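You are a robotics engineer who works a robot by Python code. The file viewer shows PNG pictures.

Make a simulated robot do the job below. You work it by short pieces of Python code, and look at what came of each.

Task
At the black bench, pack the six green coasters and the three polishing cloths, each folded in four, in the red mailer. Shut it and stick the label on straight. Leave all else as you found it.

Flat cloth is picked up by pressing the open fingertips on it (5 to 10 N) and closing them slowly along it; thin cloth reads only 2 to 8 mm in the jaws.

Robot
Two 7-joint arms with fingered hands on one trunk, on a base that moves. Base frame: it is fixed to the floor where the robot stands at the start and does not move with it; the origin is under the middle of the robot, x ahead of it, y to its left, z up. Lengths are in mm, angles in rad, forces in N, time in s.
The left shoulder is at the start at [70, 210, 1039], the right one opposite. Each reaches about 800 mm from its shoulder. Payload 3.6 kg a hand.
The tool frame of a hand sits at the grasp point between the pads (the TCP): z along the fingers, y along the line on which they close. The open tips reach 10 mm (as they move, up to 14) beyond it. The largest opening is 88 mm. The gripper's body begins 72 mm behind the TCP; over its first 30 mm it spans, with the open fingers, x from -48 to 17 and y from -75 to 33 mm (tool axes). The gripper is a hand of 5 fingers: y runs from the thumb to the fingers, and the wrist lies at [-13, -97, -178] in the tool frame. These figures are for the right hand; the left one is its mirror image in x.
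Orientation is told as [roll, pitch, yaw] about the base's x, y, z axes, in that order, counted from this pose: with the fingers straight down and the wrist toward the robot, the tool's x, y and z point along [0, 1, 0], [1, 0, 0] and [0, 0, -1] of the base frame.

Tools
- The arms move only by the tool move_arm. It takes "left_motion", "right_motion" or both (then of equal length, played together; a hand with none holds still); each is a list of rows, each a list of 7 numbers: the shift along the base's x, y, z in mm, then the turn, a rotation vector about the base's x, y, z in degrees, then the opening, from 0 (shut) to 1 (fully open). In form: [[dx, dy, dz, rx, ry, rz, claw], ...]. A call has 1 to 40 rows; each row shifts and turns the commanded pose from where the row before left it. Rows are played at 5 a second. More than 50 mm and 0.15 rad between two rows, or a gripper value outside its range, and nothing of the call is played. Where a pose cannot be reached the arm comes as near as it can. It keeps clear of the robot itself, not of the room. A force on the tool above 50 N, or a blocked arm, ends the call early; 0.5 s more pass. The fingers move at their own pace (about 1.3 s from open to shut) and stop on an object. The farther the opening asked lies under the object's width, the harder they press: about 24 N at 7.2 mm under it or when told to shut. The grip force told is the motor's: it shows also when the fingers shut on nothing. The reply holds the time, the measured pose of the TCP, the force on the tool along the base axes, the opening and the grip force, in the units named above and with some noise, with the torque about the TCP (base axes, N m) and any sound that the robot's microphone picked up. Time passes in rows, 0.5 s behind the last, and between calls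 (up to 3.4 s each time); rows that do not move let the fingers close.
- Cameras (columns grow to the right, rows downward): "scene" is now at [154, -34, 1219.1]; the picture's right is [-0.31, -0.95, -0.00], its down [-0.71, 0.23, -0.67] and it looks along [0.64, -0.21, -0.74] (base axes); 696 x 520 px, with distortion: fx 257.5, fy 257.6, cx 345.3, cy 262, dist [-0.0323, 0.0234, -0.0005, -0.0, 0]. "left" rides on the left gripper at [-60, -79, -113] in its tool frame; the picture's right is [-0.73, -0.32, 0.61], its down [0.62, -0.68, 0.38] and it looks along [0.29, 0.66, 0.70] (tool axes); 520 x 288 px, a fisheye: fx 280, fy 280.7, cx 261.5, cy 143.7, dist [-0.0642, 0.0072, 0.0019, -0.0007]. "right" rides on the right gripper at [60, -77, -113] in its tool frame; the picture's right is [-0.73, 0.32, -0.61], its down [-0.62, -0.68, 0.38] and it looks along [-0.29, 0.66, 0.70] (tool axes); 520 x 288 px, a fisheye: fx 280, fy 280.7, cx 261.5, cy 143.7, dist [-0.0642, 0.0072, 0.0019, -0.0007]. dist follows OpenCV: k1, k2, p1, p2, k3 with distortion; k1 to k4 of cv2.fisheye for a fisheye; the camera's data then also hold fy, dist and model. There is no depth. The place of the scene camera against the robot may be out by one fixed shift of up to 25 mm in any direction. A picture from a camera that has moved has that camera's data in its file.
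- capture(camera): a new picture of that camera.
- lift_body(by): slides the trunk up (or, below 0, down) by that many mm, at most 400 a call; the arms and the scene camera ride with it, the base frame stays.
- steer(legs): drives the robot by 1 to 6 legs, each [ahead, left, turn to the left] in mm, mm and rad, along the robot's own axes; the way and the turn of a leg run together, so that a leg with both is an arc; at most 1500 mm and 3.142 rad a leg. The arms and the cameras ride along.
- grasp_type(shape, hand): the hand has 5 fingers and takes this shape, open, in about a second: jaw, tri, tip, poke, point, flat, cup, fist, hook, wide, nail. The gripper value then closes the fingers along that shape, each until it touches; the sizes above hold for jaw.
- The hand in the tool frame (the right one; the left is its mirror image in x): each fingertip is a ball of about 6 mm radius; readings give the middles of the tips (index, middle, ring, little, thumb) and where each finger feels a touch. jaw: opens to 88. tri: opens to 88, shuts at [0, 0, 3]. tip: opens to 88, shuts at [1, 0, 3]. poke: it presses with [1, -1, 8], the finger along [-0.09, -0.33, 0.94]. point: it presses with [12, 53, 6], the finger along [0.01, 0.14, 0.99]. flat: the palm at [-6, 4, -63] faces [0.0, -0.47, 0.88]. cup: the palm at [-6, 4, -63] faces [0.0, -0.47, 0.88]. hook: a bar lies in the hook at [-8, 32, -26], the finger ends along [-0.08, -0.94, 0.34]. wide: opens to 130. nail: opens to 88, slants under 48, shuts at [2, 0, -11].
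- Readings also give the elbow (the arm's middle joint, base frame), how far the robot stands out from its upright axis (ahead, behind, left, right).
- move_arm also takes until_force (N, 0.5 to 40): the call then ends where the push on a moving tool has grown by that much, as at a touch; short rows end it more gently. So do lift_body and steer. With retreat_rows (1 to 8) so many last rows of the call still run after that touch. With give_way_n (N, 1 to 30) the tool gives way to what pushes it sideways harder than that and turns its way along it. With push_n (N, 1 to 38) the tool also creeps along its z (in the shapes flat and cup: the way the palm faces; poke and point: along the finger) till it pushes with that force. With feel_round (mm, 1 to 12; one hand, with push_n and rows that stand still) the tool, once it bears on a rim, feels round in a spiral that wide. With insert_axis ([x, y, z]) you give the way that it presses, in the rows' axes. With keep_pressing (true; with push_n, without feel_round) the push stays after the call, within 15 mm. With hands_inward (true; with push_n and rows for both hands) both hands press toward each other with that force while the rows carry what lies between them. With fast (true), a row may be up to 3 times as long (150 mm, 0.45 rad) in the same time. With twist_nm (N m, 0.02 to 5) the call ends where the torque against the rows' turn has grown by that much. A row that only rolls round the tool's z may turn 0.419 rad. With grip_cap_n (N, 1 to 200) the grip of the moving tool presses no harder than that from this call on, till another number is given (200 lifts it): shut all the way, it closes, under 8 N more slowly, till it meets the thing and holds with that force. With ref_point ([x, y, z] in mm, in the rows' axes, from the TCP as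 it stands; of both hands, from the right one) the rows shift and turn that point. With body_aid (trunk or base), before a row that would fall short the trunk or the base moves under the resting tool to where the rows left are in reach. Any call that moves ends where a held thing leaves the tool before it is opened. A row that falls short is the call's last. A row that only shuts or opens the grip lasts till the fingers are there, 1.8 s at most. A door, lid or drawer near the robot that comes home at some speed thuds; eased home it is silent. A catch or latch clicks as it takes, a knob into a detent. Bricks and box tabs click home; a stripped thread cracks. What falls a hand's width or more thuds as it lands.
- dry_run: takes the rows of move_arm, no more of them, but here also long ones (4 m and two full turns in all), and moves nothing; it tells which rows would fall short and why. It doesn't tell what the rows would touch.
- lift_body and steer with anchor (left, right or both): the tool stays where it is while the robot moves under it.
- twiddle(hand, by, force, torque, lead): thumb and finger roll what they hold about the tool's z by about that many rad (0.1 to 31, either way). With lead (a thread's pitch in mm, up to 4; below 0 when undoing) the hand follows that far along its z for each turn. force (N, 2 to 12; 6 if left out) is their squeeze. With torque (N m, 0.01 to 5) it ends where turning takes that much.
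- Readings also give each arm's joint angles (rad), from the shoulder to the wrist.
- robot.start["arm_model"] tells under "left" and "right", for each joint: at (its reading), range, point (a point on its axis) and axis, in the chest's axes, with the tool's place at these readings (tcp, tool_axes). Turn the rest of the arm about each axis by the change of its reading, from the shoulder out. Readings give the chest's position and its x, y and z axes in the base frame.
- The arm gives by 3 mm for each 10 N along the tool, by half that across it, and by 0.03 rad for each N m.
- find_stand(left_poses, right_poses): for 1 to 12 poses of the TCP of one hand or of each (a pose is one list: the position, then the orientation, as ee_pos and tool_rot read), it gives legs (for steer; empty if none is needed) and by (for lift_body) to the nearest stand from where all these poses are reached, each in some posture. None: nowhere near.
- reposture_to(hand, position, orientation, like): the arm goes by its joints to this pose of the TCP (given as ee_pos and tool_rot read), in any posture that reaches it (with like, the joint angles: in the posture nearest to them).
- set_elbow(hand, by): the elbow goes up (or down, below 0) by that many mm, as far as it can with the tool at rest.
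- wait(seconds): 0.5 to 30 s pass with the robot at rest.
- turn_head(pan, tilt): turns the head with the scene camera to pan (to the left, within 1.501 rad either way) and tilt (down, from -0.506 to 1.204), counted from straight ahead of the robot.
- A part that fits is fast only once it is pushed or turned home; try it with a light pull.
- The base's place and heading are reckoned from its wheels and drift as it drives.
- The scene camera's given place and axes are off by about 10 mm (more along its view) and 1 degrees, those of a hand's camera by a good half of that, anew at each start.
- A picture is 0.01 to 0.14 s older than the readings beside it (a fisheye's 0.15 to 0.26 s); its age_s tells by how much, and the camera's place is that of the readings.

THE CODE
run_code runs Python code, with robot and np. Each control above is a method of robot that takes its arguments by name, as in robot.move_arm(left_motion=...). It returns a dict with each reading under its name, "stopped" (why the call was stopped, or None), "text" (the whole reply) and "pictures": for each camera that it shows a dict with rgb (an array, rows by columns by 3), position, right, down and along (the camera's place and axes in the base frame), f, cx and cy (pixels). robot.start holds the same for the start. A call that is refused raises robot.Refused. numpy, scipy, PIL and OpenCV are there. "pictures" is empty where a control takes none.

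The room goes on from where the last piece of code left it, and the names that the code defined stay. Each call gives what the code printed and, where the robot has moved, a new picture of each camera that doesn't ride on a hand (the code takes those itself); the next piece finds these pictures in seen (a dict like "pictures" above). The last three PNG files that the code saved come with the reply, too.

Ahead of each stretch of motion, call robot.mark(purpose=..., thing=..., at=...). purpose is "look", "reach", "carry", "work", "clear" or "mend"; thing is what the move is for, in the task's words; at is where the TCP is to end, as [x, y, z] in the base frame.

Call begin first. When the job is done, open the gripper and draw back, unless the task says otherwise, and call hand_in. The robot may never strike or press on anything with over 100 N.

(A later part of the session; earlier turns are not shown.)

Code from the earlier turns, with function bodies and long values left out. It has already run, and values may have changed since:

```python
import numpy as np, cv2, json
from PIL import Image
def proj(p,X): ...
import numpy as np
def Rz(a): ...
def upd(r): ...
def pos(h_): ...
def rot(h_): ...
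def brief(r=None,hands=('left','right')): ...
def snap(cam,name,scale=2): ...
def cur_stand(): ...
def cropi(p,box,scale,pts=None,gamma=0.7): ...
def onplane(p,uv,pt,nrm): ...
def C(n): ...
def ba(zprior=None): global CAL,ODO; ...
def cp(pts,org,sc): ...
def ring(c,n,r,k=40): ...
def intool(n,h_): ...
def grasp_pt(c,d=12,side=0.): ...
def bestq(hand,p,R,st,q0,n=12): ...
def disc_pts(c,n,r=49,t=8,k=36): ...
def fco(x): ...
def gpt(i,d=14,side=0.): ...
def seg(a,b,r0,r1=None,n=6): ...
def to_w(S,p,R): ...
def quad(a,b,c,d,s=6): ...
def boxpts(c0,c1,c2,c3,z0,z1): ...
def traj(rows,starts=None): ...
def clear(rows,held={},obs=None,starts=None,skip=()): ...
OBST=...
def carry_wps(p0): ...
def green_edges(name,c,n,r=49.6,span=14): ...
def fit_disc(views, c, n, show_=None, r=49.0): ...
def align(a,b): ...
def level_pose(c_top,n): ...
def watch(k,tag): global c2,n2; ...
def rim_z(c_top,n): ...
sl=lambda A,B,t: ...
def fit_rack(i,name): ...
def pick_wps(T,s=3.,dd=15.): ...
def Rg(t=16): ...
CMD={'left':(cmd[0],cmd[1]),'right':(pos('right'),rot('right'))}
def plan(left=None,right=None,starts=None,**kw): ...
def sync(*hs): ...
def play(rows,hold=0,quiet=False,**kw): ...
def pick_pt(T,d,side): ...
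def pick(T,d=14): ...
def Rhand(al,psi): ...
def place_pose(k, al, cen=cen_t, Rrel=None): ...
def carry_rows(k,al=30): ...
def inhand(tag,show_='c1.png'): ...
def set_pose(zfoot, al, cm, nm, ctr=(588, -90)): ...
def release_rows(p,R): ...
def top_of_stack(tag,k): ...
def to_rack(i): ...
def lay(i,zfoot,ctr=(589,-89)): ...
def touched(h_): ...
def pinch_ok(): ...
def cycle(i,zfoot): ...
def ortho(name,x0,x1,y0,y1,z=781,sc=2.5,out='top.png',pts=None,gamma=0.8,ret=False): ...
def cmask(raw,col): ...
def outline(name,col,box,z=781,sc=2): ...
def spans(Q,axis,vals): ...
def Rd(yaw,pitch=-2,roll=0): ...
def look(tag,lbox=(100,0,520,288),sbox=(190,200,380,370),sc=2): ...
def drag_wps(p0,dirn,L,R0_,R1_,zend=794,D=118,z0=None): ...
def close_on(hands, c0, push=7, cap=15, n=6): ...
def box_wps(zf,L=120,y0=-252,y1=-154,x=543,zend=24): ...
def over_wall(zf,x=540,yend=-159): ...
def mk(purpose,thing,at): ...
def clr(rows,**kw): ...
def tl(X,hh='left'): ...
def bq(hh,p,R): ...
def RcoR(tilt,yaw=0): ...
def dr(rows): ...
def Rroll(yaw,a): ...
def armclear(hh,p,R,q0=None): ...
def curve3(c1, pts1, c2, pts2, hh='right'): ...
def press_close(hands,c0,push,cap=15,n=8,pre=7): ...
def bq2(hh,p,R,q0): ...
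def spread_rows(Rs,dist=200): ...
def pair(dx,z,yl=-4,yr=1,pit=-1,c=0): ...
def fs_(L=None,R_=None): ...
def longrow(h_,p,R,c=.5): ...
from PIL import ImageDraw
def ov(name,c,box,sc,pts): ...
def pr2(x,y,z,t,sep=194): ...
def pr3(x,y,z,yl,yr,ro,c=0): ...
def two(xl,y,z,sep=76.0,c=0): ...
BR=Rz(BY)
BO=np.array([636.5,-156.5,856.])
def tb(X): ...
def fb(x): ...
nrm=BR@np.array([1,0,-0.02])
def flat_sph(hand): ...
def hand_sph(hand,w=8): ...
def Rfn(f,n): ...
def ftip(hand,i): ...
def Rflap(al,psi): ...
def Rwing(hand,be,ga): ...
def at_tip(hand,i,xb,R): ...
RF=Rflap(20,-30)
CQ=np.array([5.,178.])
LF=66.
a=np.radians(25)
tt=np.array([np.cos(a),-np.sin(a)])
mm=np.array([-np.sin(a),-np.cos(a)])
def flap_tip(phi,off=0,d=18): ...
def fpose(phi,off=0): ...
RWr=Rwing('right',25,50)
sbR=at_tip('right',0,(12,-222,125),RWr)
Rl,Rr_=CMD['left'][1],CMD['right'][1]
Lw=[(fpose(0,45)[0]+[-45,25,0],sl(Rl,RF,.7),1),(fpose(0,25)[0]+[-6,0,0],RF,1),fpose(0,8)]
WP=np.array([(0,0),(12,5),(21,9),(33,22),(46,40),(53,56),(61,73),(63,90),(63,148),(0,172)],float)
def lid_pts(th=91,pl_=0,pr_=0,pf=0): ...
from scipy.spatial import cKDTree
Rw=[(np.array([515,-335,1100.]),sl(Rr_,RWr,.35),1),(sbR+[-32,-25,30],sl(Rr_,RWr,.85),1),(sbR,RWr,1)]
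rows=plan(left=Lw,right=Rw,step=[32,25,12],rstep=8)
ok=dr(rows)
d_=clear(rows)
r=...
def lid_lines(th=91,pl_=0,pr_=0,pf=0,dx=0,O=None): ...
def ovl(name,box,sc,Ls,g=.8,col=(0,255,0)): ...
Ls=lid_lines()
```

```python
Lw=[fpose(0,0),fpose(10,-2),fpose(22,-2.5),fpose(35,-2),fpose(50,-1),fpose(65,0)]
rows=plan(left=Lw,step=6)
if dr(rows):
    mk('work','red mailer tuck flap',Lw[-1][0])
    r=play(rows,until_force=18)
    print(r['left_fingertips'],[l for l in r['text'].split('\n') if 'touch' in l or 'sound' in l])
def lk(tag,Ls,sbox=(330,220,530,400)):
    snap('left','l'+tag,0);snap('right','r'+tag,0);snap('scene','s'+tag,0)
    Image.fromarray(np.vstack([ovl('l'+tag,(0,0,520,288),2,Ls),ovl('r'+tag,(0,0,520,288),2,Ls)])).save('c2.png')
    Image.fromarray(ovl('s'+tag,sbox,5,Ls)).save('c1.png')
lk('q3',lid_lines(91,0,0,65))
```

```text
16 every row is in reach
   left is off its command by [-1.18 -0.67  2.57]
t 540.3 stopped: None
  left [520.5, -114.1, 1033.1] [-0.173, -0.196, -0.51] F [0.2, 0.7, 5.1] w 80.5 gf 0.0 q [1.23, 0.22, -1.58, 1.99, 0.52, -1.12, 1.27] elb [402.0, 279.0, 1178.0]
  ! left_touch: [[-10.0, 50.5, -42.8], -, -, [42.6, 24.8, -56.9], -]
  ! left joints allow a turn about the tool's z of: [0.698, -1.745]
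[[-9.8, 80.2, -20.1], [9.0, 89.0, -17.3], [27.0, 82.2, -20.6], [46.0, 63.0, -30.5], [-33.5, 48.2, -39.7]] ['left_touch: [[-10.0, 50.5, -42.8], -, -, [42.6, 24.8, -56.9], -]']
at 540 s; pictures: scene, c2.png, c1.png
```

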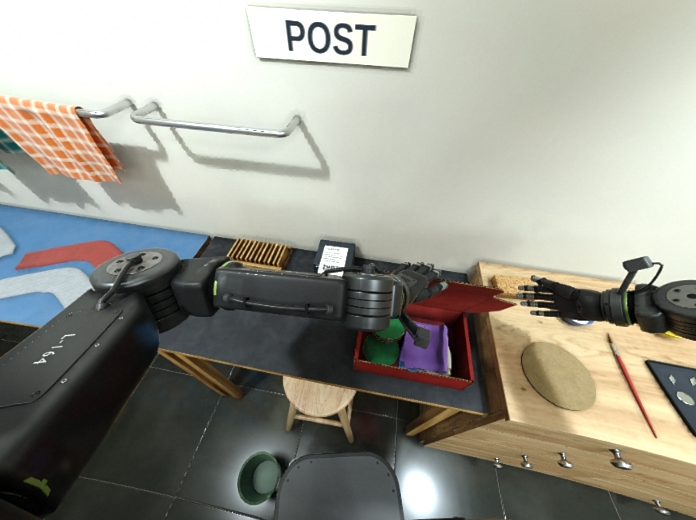

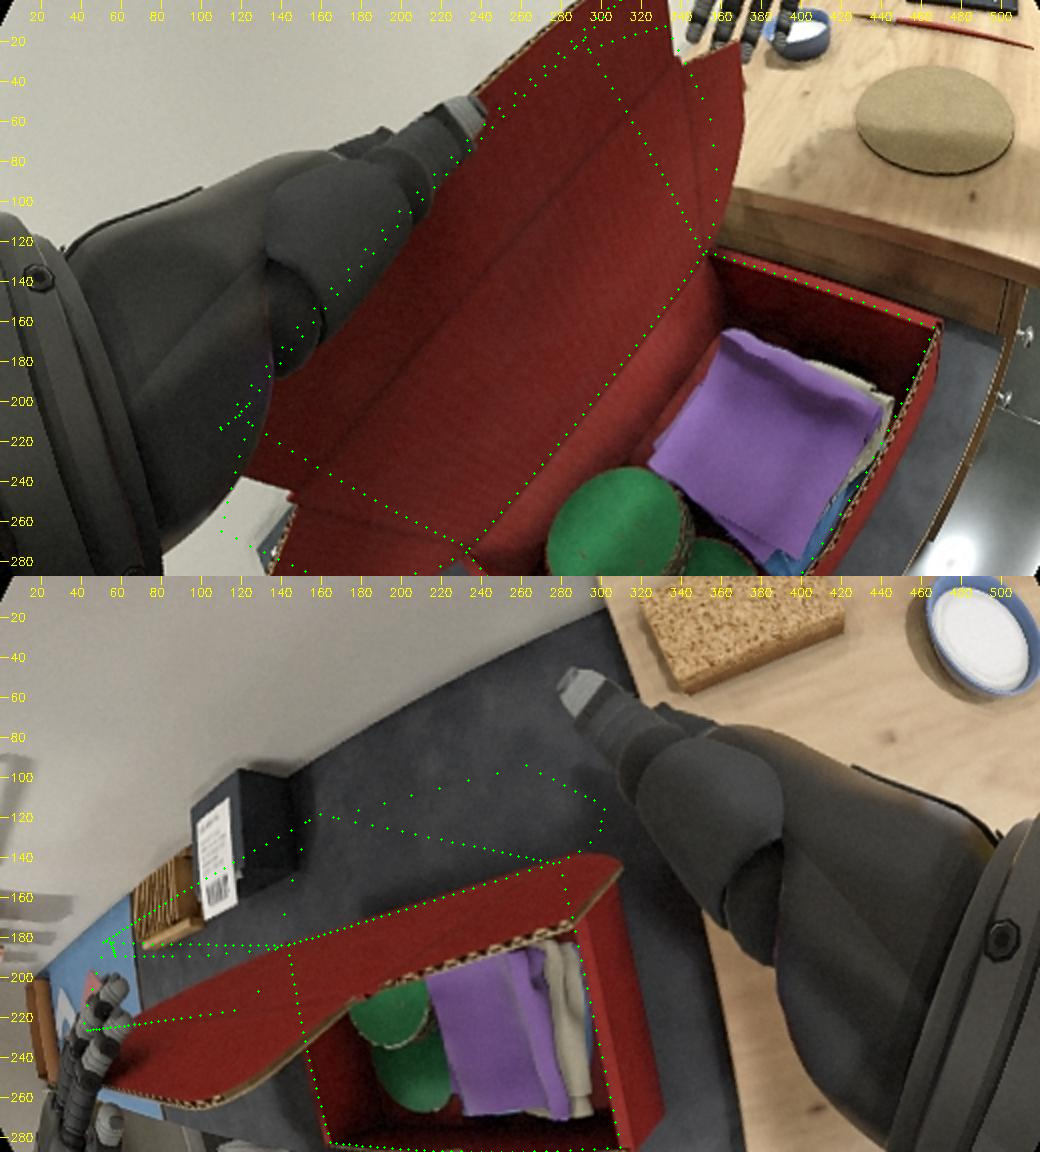

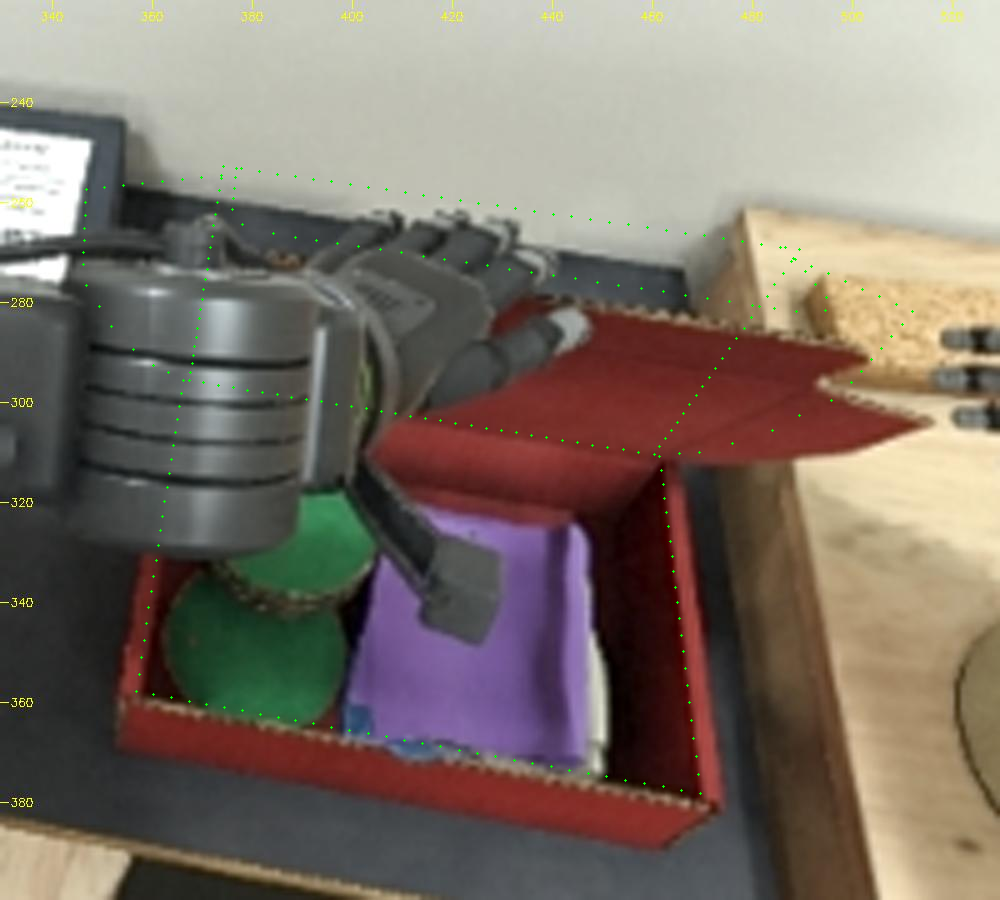

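```python
from scipy.optimize import least_squares
def lp(name,th,pl_,pr_,pf,dx=0,dy=0,dyaw=0):
    t=np.radians(th);es=np.array([-np.cos(t),0,np.sin(t)]);en=np.array([-np.sin(t),0,-np.cos(t)]);ev=np.array([0,1.,0])
    f=np.radians(pf);ef=np.cos(f)*es+np.sin(f)*en
    ew=lambda sg,ph:sg*np.cos(np.radians(ph))*ev+np.sin(np.radians(ph))*en
    d=dict(TR=178*es-128*ev,TL=178*es+128*ev,wR=-128*ev+63*ew(-1,pr_)+148*es,wL=128*ev+63*ew(1,pl_)+148*es,
           fR=178*es-117*ev+61*ef,fL=178*es+117*ev+61*ef,sR=-128*ev+61*ew(-1,pr_)+73*es,sL=128*ev+61*ew(1,pl_)+73*es,
           NL=np.array([-179,140,0.]),NR=np.array([-179,-140,0.]))
    return BO+[dx,dy,0]+BR@Rz(dyaw)@d[name]
def fit(obs,x0,free):
    keys=['th','pl_','pr_','pf','dx','dy','dyaw'];x=dict(zip(keys,list(x0)+[0]*(7-len(x0))))
    def res(v):
        y=dict(x);y.update(zip(free,v));return np.concatenate([np.ravel(proj(C(n),lp(k,**y)))[:2]-uv for n,k,uv in obs])
    s=least_squares(res,[x[k] for k in free]);print(dict(zip(free,s.x.round(1))),s.fun.round(1));x.update(zip(free,s.x));return x
x=fit([('rq3','wR',(286,175)),('rq3','TR',(170,213)),('rq3','fR',(92,263)),('sq3','wR',(516,304)),('sq3','fR',(503,290)),('lq3','wR',(370,20)),('lq3','TR',(339,31)),('lq3','TL',(143,248))],(70,0,0,0),['th','pr_','pf'])
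Ls=lid_lines(x['th'],0,x['pr_'],x['pf'])
Image.fromarray(np.vstack([ovl('lq3',(0,0,520,288),2,Ls),ovl('rq3',(0,0,520,288),2,Ls)])).save('c2.png')
```

```text
{'th': np.float64(71.5), 'pr_': np.float64(1.8), 'pf': np.float64(0.8)} [ 1.1  0.5 13.9 -4.4 16.2 -7.9  0.1 -0.3  0.1 -3.7 -0.7 -2.2 -1.5 -5.9 -2.1  2.4]
at 540 s; pictures: c2.png
```

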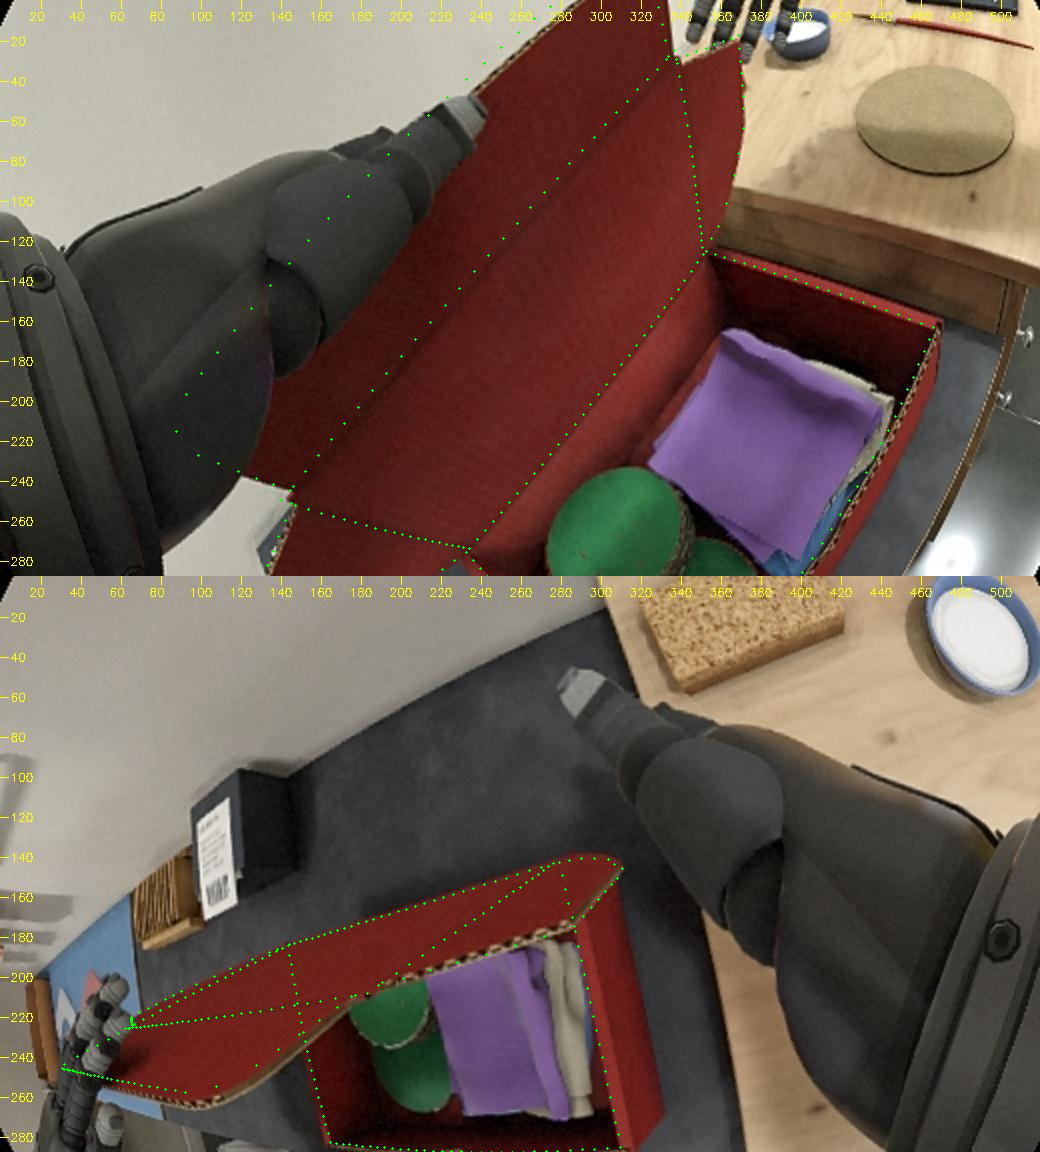

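```python
p,R=pos('left'),rot('left')
for t in [(-10.0,50.5,-42.8),(42.6,24.8,-56.9)]+r['left_fingertips']: print(t,tb(p+R@np.array(t)).round(1))
out=[]
for pf in(10,20,30):
    out.append(ovl('rq3',(0,150,260,288),5,lid_lines(72,0,0,pf)))
Image.fromarray(np.vstack(out)).save('c2.png')
```

```text
(-10.0, 50.5, -42.8) [-82.3  16.5 230. ]
(42.6, 24.8, -56.9) [-81.3  76.7 229.7]
[-9.8, 80.2, -20.1] [-54.   -1.8 213.8]
[9.0, 89.0, -17.3] [-37.2   9.9 209.6]
[27.0, 82.2, -20.6] [-34.9  29.3 208.5]
[46.0, 63.0, -30.5] [-43.8  56.5 211.1]
[-33.5, 48.2, -39.7] [-95.1  -3.6 230.5]
at 540 s; pictures: none, as the robot has not moved
```

```python
cpt=np.array([15.,38,-50])  # left tool point on the fingers' roots where the edge bears
for al in(10,0,-10):
    for psi in(-30,-45,-60):
        R=Rflap(al,psi)
        o=[bq('left',fb(x)-R@cpt,R) for x in[(-82,40,230),(-25,40,242),(-62,40,180)]]
        print(al,psi,[b and b[0] for b in o],o[2] and o[2][1])
```

```text
10 -30 [0.35, 0.51, 0.46] [1.25, 0.17, -1.81, 1.84, 0.2, -0.95, 1.48]
10 -45 [0.56, 0.66, 0.69] [1.07, 0.29, -1.59, 1.8, 0.42, -0.67, 0.93]
10 -60 [0.66, 0.69, 0.72] [1.02, 0.32, -1.48, 1.69, 1.03, -0.49, 0.19]
0 -30 [0.32, 0.48, 0.47] [0.77, 0.2, -1.42, 1.82, -0.08, -0.94, 1.0]
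0 -45 [0.55, 0.67, 0.7] [1.01, 0.3, -1.6, 1.8, 0.12, -0.63, 1.02]
0 -60 [0.64, 0.7, 0.73] [1.0, 0.33, -1.52, 1.7, 0.77, -0.39, 0.28]
-10 -30 [0.4, 0.53, 0.57] [0.7, 0.2, -1.42, 1.78, -0.35, -0.84, 1.06]
-10 -45 [0.57, 0.67, 0.7] [0.91, 0.3, -1.56, 1.77, -0.15, -0.58, 1.03]
-10 -60 [0.64, 0.71, 0.73] [0.94, 0.33, -1.5, 1.69, 0.48, -0.31, 0.36]
at 540 s; pictures: none, as the robot has not moved
```

```python
cpt=np.array([16,37.6,-49.9]);v0=tb(pos('left')+rot('left')@cpt)[1];print(tb(pos('left')+rot('left')@cpt))
def Eedge(th,ph):
    t=np.radians(th);u=np.radians(th-ph);return np.array([-178*np.cos(t)-66*np.cos(u)-2,v0,178*np.sin(t)+66*np.sin(u)])
def epose(E,al): R=Rflap(al,-30);return (fb(E)-R@cpt,R,1)
Lw=[epose([-82,v0,228],8),epose([-81,v0,227],-6),epose(Eedge(80,40),-12),epose(Eedge(85,60),-14)]
rows=plan(left=Lw,step=5,rstep=4)
print(np.array(rows['left_motion']).round(1))
if dr(rows):
    mk('work','red mailer tuck flap',Lw[-1][0])
    r=play(rows,until_force=32)
    print(r['left_fingertips'],[l for l in r['text'].split('\n') if 'touch' in l or 'sound' in l])
lk('q4',lid_lines(85,0,0,60))
```

```text
[-82.    46.39 229.94]
[[ 1.6 -0.2 -0.9 -0.1 -2.   0.   1. ]
 [ 2.6 -0.3 -1.5 -0.2 -3.3  0.   1. ]
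 [ 3.  -0.3 -1.7 -0.2 -3.7  0.   1. ]
 [ 3.4 -0.2 -1.6 -0.2 -3.7  0.   1. ]
 [ 4.4 -0.2 -1.3 -0.2 -3.7  0.   1. ]
 [ 4.8 -0.2 -1.2 -0.2 -3.7  0.   1. ]
 [ 4.2 -0.2 -1.4 -0.2 -3.7  0.   1. ]
 [ 2.7 -0.1 -2.3 -0.1 -3.2 -0.   1. ]
 [ 1.6 -0.1 -4.5 -0.1 -2.6 -0.   1. ]
 [ 1.8 -0.1 -4.6 -0.1 -2.4  0.   1. ]
 [ 2.4 -0.1 -3.9 -0.  -0.6 -0.   1. ]
 [ 2.7 -0.1 -3.8 -0.  -0.6 -0.   1. ]
 [ 2.  -0.1 -2.9 -0.  -0.5 -0.   1. ]
 [ 1.  -0.  -1.5 -0.  -0.2  0.   1. ]]
14 every row is in reach
   left is off its command by [-4.6  -0.88  4.83]
t 543.7 stopped: None
  left [555.4, -116.5, 1002.2] [0.164, -0.71, -0.663] F [-4.8, 0.0, 10.9] w 0.0 gf 0.0 q [1.03, 0.23, -1.75, 1.9, -0.41, -1.03, 1.43] elb [372.0, 277.0, 1117.0]
  ! left_touch: [[-10.3, 44.4, -46.4], [7.8, 36.0, -51.3], -, [40.5, 19.6, -60.2], [-31.6, 52.8, -39.4]]
  ! left joints allow a turn about the tool's z of: [2.443, -0.873]
[[-10.1, 81.7, -21.2], [9.0, 89.9, -17.6], [27.0, 82.2, -20.6], [46.0, 63.3, -30.1], [-35.8, 47.5, -40.3]] ['left_touch: [[-10.3, 44.4, -46.4], [7.8, 36.0, -51.3], -, [40.5, 19.6, -60.2], [-31.6, 52.8, -39.4]]']
at 544 s; pictures: scene, c2.png, c1.png
```

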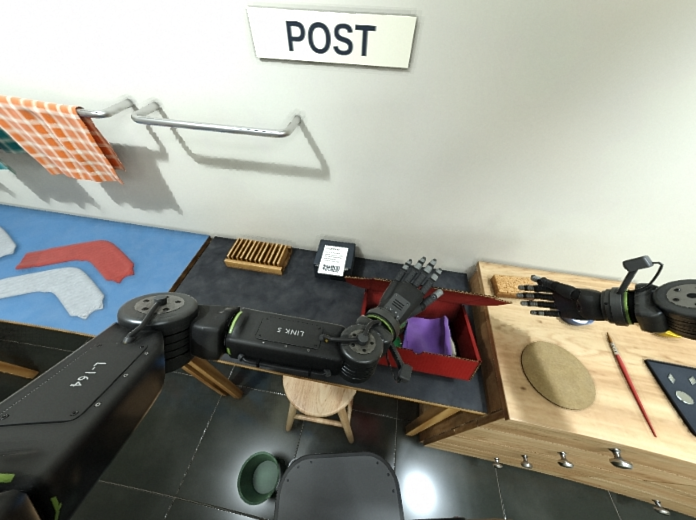

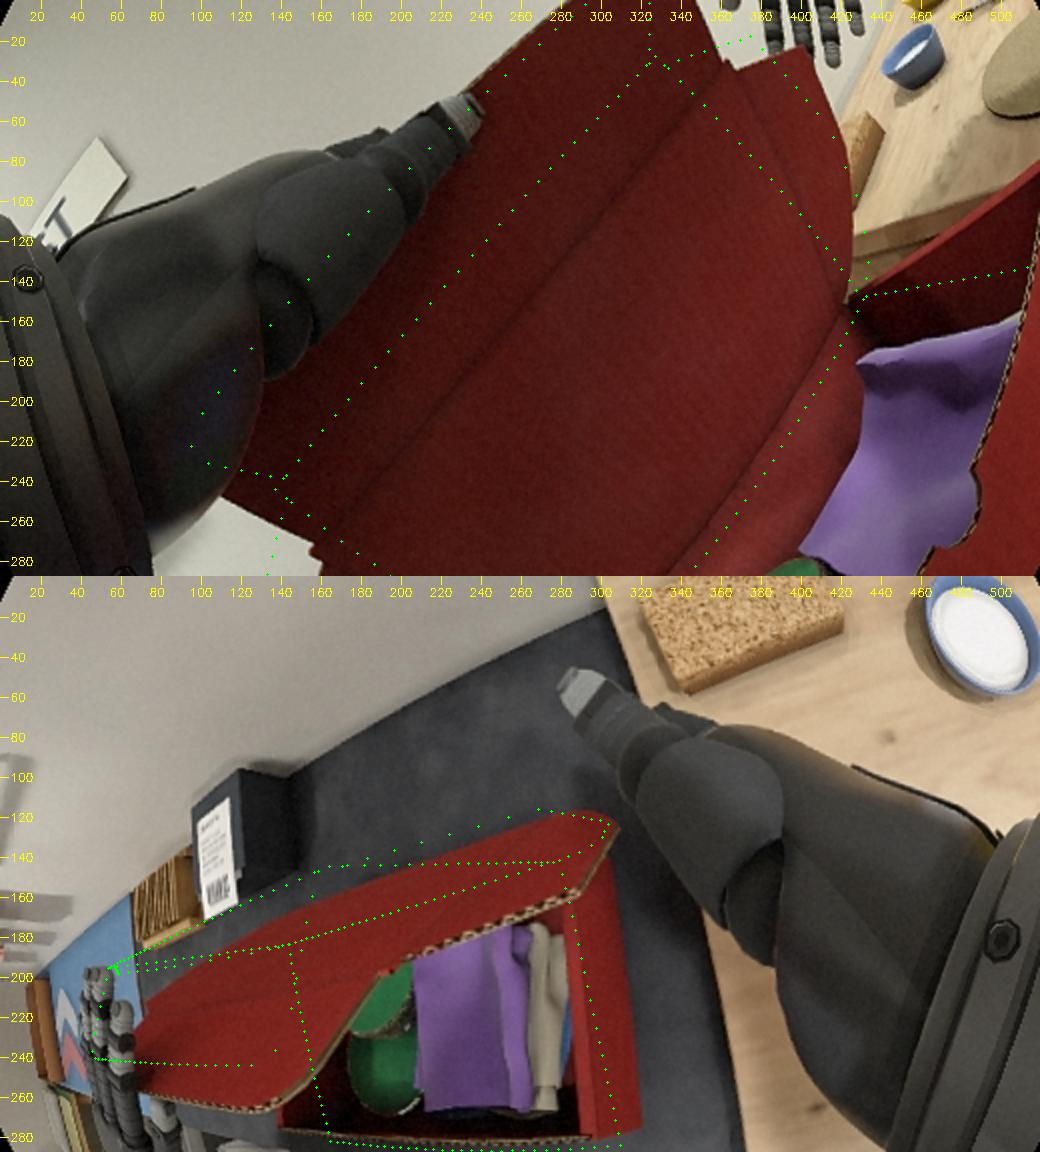

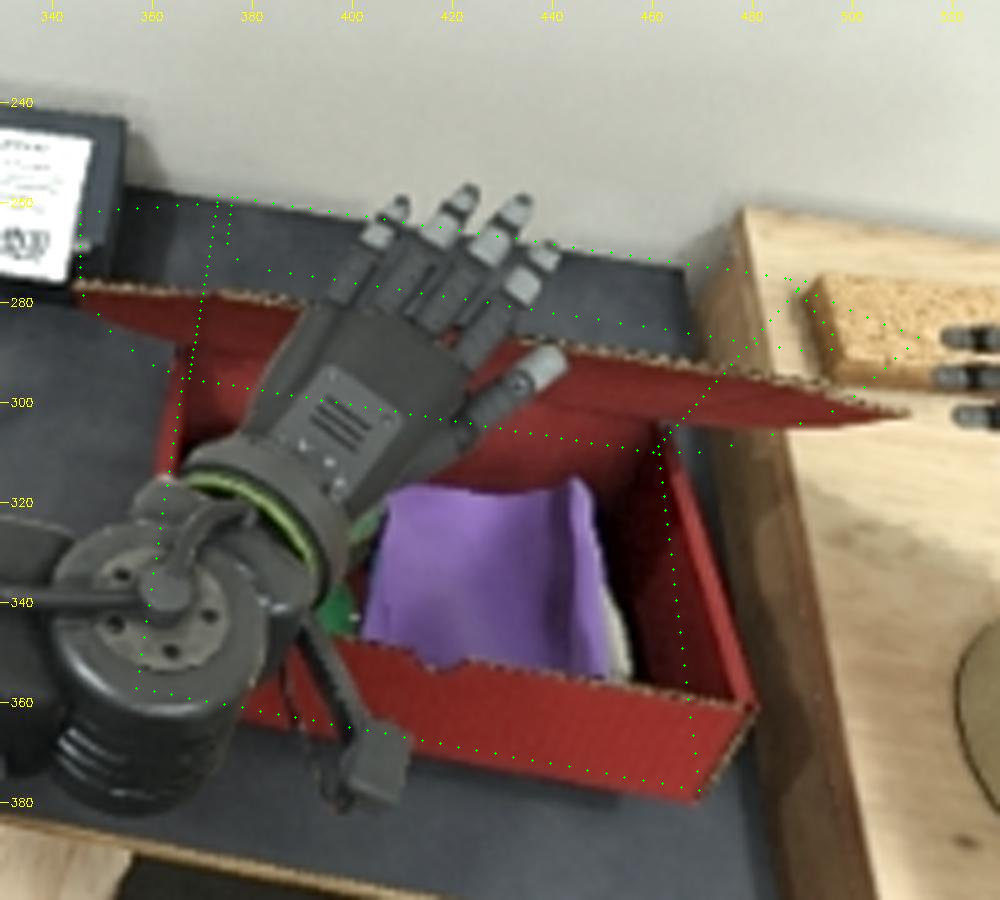

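```python
Lw=[epose(Eedge(80,40),-12),epose([-81,v0,228],-8),epose([-84,v0,236],-5)]
rows=plan(left=Lw,step=3,rstep=3)
if dr(rows):
    mk('mend','red mailer',Lw[-1][0])
    r=play(rows,hold=1)
    print([l for l in r['text'].split('\n') if 'touch' in l or 'sound' in l])
lk('q5',lid_lines(72,0,0,0))
```

```text
14 every row is in reach
t 547.4 stopped: None
  left [542.5, -115.8, 1029.7] [0.058, -0.571, -0.602] F [0.0, -0.7, -0.4] w 0.0 gf 0.0 q [1.12, 0.24, -1.69, 2.02, -0.1, -1.11, 1.35] elb [387.0, 281.0, 1144.0]
  ! left_touch: [[-10.1, 51.8, -32.0], -, -, -, -]
  ! left joints allow a turn about the tool's z of: [2.269, -0.349]
['left_touch: [[-10.1, 51.8, -32.0], -, -, -, -]']
at 548 s; pictures: scene, c2.png, c1.png
```

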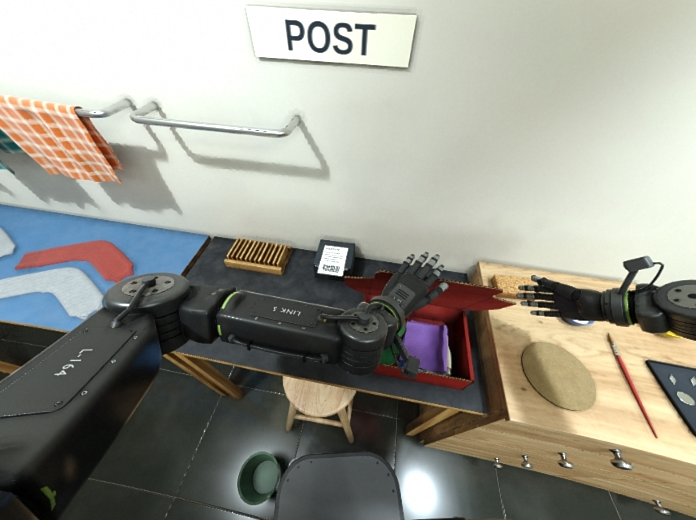

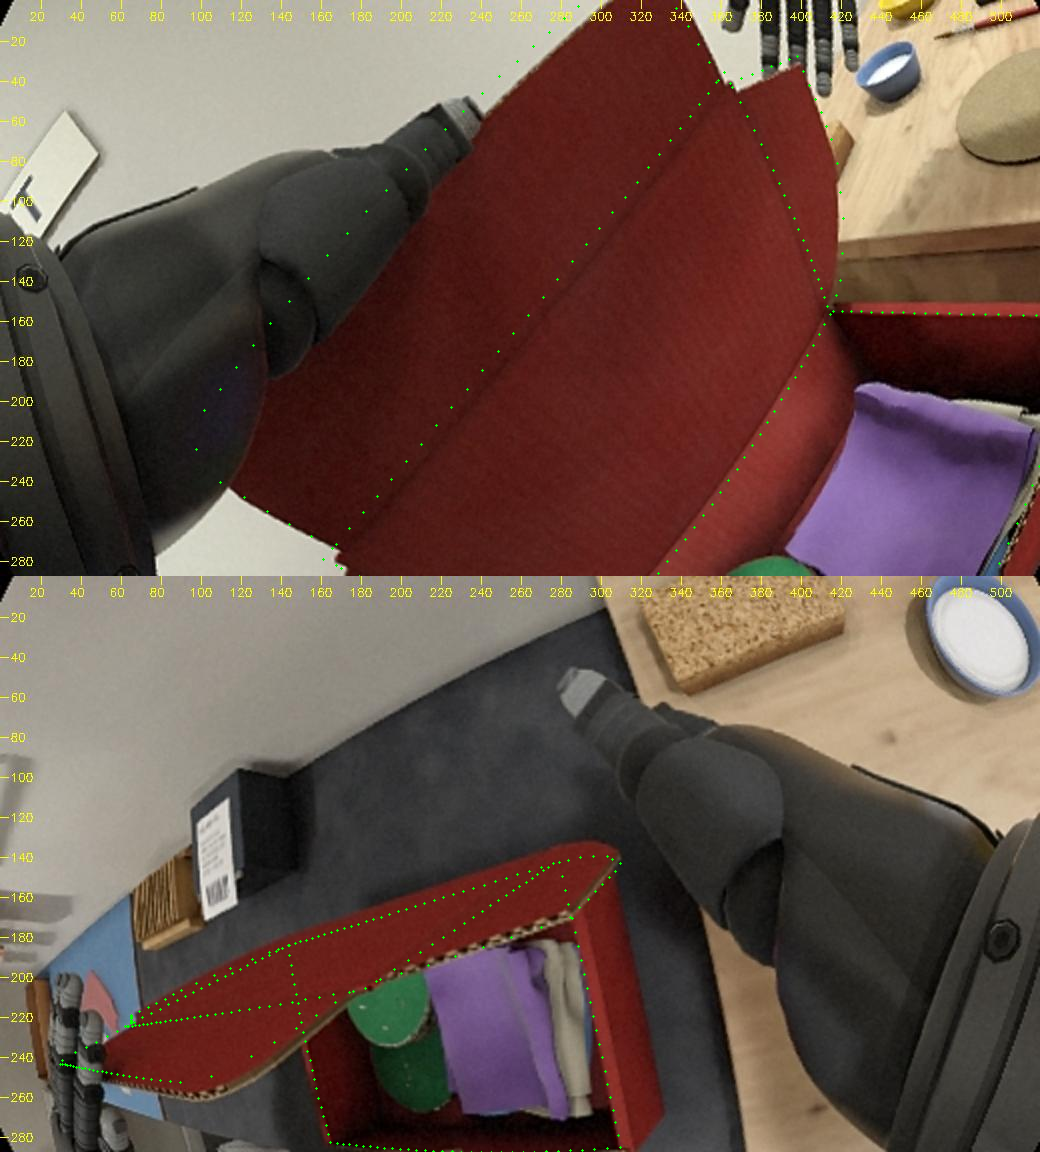

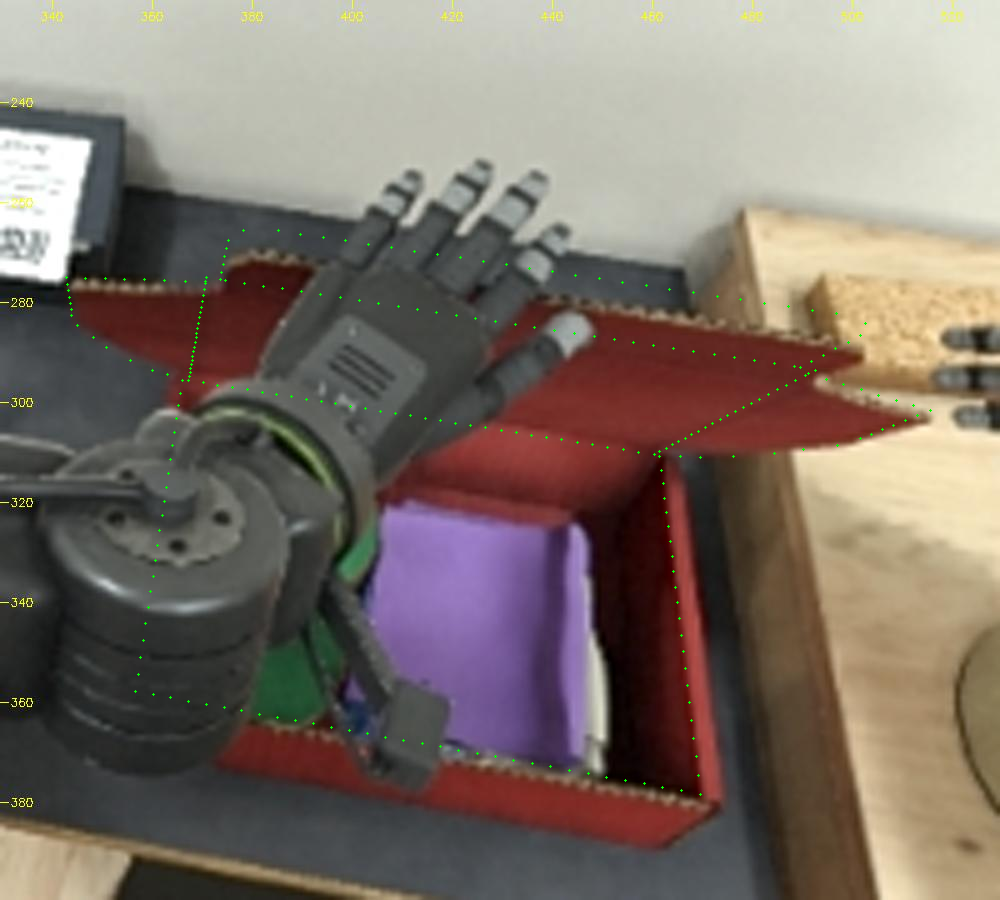

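```python
sync()
OBST['lid']=cKDTree(np.vstack([lid_pts(th,0,0,pf) for th,pf in[(74,12),(82,5),(91,0)]]))
RS=Rflap(-18,-40);RPu=Rwing('right',65,55)
print(bq('left',at_tip('left',1,(-30,20,156),RS),RS),[bq('right',at_tip('right',1,x,RPu),RPu) for x in[(-15,0,225),(-85,0,180)]])
pl,Rl=CMD['left'];pr,Rr_=CMD['right']
Lw=[(pl+BR@[8,0,7],Rl,1),(pl+BR@[12,0,22],Rl,1),(pl+BR@[-45,0,30],Rl,1),(at_tip('left',1,(-122,22,225),RS),RS,1),(at_tip('left',1,(-108,20,160),RS),RS,1)]
Rw=[(pr+[0,-3,12],Rr_,1),(pr+[5,-3,50],sl(Rr_,RPu,.15),1),(pr+[22,15,115],sl(Rr_,RPu,.45),1),(at_tip('right',1,(15,-130,285),RPu),sl(Rr_,RPu,.85),1),(at_tip('right',1,(22,-15,268),RPu),RPu,1)]
rows=plan(left=Lw,right=Rw,step=[10,16,28,30,30],rstep=7)
ok=dr(rows);d_=clear(rows)
```

```text
(0.73, [0.75, 0.33, -1.54, 1.72, -0.63, -0.57, 1.28]) [(0.33, [2.02, 1.2, -2.15, 1.81, 2.41, -1.09, 0.83]), (0.42, [1.78, 1.39, -1.98, 2.1, 2.18, -0.99, 0.95])]
15 every row is in reach
   near ('left', 'lid') -5 mm at row 1 [600.0, -143.0, 1095.0]
   near ('right', 'lid') 16 mm at row 15 [651.0, -191.0, 1120.0]
at 548 s; pictures: scene
```

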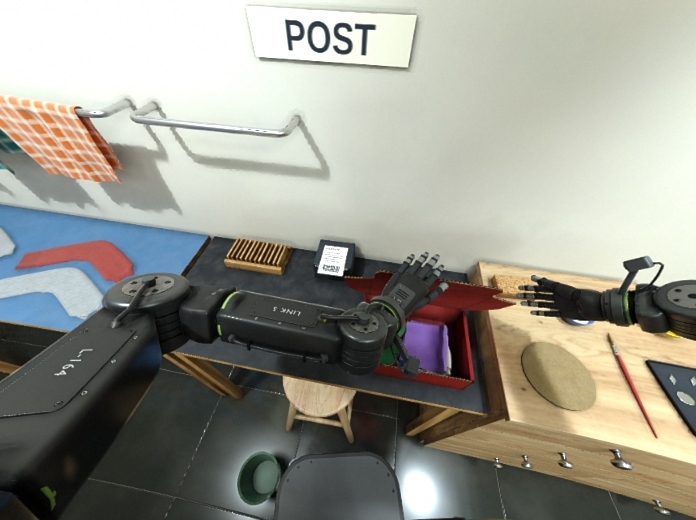

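```python
rows=plan(left=Lw[:2],right=Rw[:2],step=[8,14],rstep=7,n=6)
mk('mend','red mailer tuck flap',Lw[1][0])
r=play(rows,hold=1)
print([l for l in r['text'].split('\n') if 'touch' in l or 'sound' in l])
lk('q6',lid_lines(78,0,0,0))
```

```text
t 549.4 stopped: None
  left [554.3, -115.9, 1051.2] [0.058, -0.571, -0.602] F [-0.4, -0.3, -0.9] w 0.0 gf 0.0 q [1.18, 0.23, -1.66, 2.01, -0.03, -1.1, 1.33] elb [395.0, 281.0, 1161.0]
  right [577.5, -347.3, 1073.0] [1.049, 0.749, -0.209] F [1.4, 0.6, 0.6] w 0.0 gf 0.0 q [1.5, 1.69, -1.76, 1.72, 2.32, -0.92, 0.76] elb [243.0, -529.0, 1275.0]
  ! left joints allow a turn about the tool's z of: [2.269, -0.349]
  ! right joints allow a turn about the tool's z of: [0.698, -0.524]
[]
at 549 s; pictures: scene, c2.png, c1.png
```

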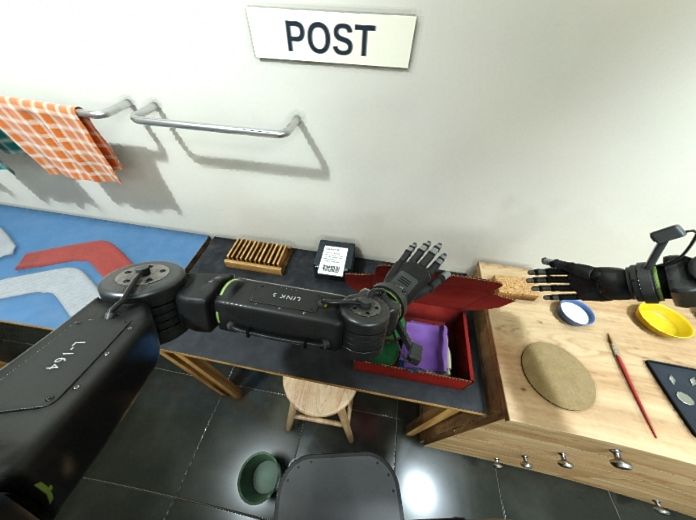

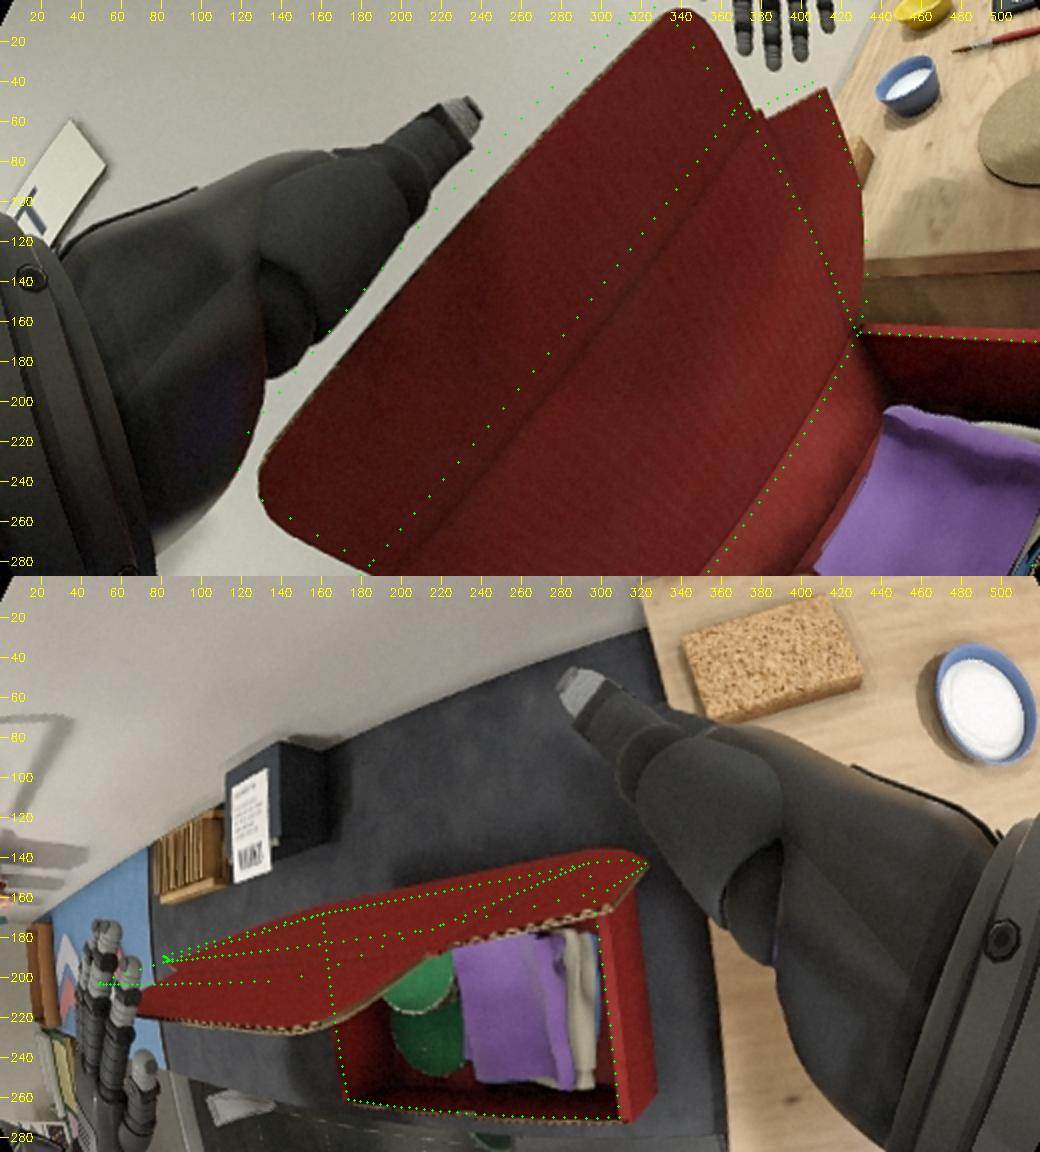

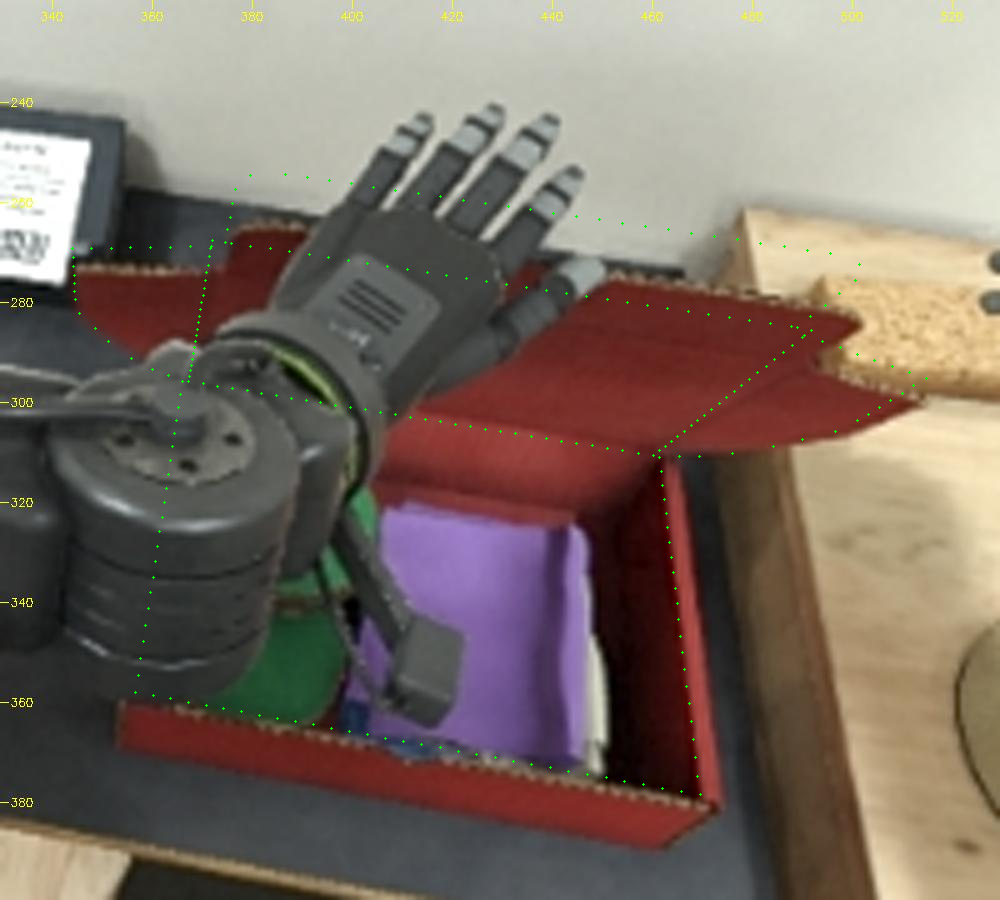

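```python
x=fit([('rq6','wR',(304,167)),('sq6','wR',(514.5,300.5)),('sq6','wL',(344.5,273.5)),('lq6','wR',(411,43)),('lq6','TR',(379,54)),('lq6','fR',(350,7)),('lq6','fL',(128.5,245)),('sq6','fR',(500,283))],(75,0,0,10),['th','pl_','pr_','pf'])
Ls=lid_lines(x['th'],x['pl_'],x['pr_'],x['pf'])
Image.fromarray(np.vstack([ovl('lq6',(0,0,520,288),2,Ls),ovl('rq6',(0,0,520,288),2,Ls)])).save('c2.png')
TH=x['th'];PF=x['pf']
OBST['lid']=cKDTree(lid_pts(TH,0,0,PF))
def lidv(th):
    t=np.radians(th);return np.array([-np.cos(t),0,np.sin(t)]),np.array([-np.sin(t),0,-np.cos(t)])
def push_tip(th,ph,rr,off=0,v=0):
    es,en=lidv(th);f=np.radians(ph);ef=np.cos(f)*es+np.sin(f)*en;N=np.sin(f)*es-np.cos(f)*en
    return 178*es+rr*ef+(9.2+off)*N+[0,v,0]
es,en=lidv(TH)
sup=156*es+6.5*en+[0,20,0]
print(sup,push_tip(TH,PF,50))
pl,Rl=CMD['left'];pr,Rr_=CMD['right']
Lw=[(pl+BR@[-55,0,4],Rl,1),(at_tip('left',1,(-128,22,222),RS),RS,1),(at_tip('left',1,(-105,20,160),RS),RS,1),(at_tip('left',2,sup+3*en+[0,15,0],RS),RS,1)]
Rw=[(pr+[8,18,65],sl(Rr_,RPu,.45),1),(at_tip('right',1,(-20,-130,275),RPu),sl(Rr_,RPu,.85),1),(at_tip('right',1,(-28,-25,258),RPu),RPu,1),(at_tip('right',1,push_tip(TH,PF,48,5),RPu),RPu,1)]
rows=plan(left=Lw,right=Rw,step=[26,30,28,14],rstep=7)
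ok=dr(rows);d_=clear(rows)
for h_,W_ in(('left',Lw),('right',Rw)):
    for i in range(5):
        X=tb(W_[-1][0]+W_[-1][1]@ftip(h_,i));print(h_,i,X.round(0),'s',(X@es).round(0),'in',(X@en).round(0))
```

```text
{'th': np.float64(76.3), 'pl_': np.float64(4.5), 'pr_': np.float64(3.0), 'pf': np.float64(13.3)} [ 1.7 -0.2  1.1 -1.5 -0.6 -0.1  0.6 -2.4 -4.5 -2.9 -4.6 -7.6 -5.9  6.3  2.4  0.4]
[-43.33  20.   150.  ] [-56.76   0.   221.64]
15 every row is in reach
   near ('right', 'lid') -6 mm at row 15 [563.0, -201.0, 1088.0]
   near ('left', 'lid') 5 mm at row 15 [592.0, -119.0, 1005.0]
left 0 [-69.   7. 139.] s 152.0 in 34.0
left 1 [-51.  16. 145.] s 153.0 in 15.0
left 2 [-46.  35. 149.] s 156.0 in 9.0
left 3 [-50.  63. 146.] s 154.0 in 14.0
left 4 [-112.   14.  126.] s 149.0 in 79.0
right 0 [-47.   9. 240.] s 245.0 in -12.0
right 1 [-51.  -0. 222.] s 228.0 in -3.0
right 2 [-57. -19. 218.] s 225.0 in 4.0
right 3 [-71. -43. 224.] s 235.0 in 15.0
right 4 [-47.   6. 285.] s 288.0 in -22.0
at 549 s; pictures: scene, c2.png
```

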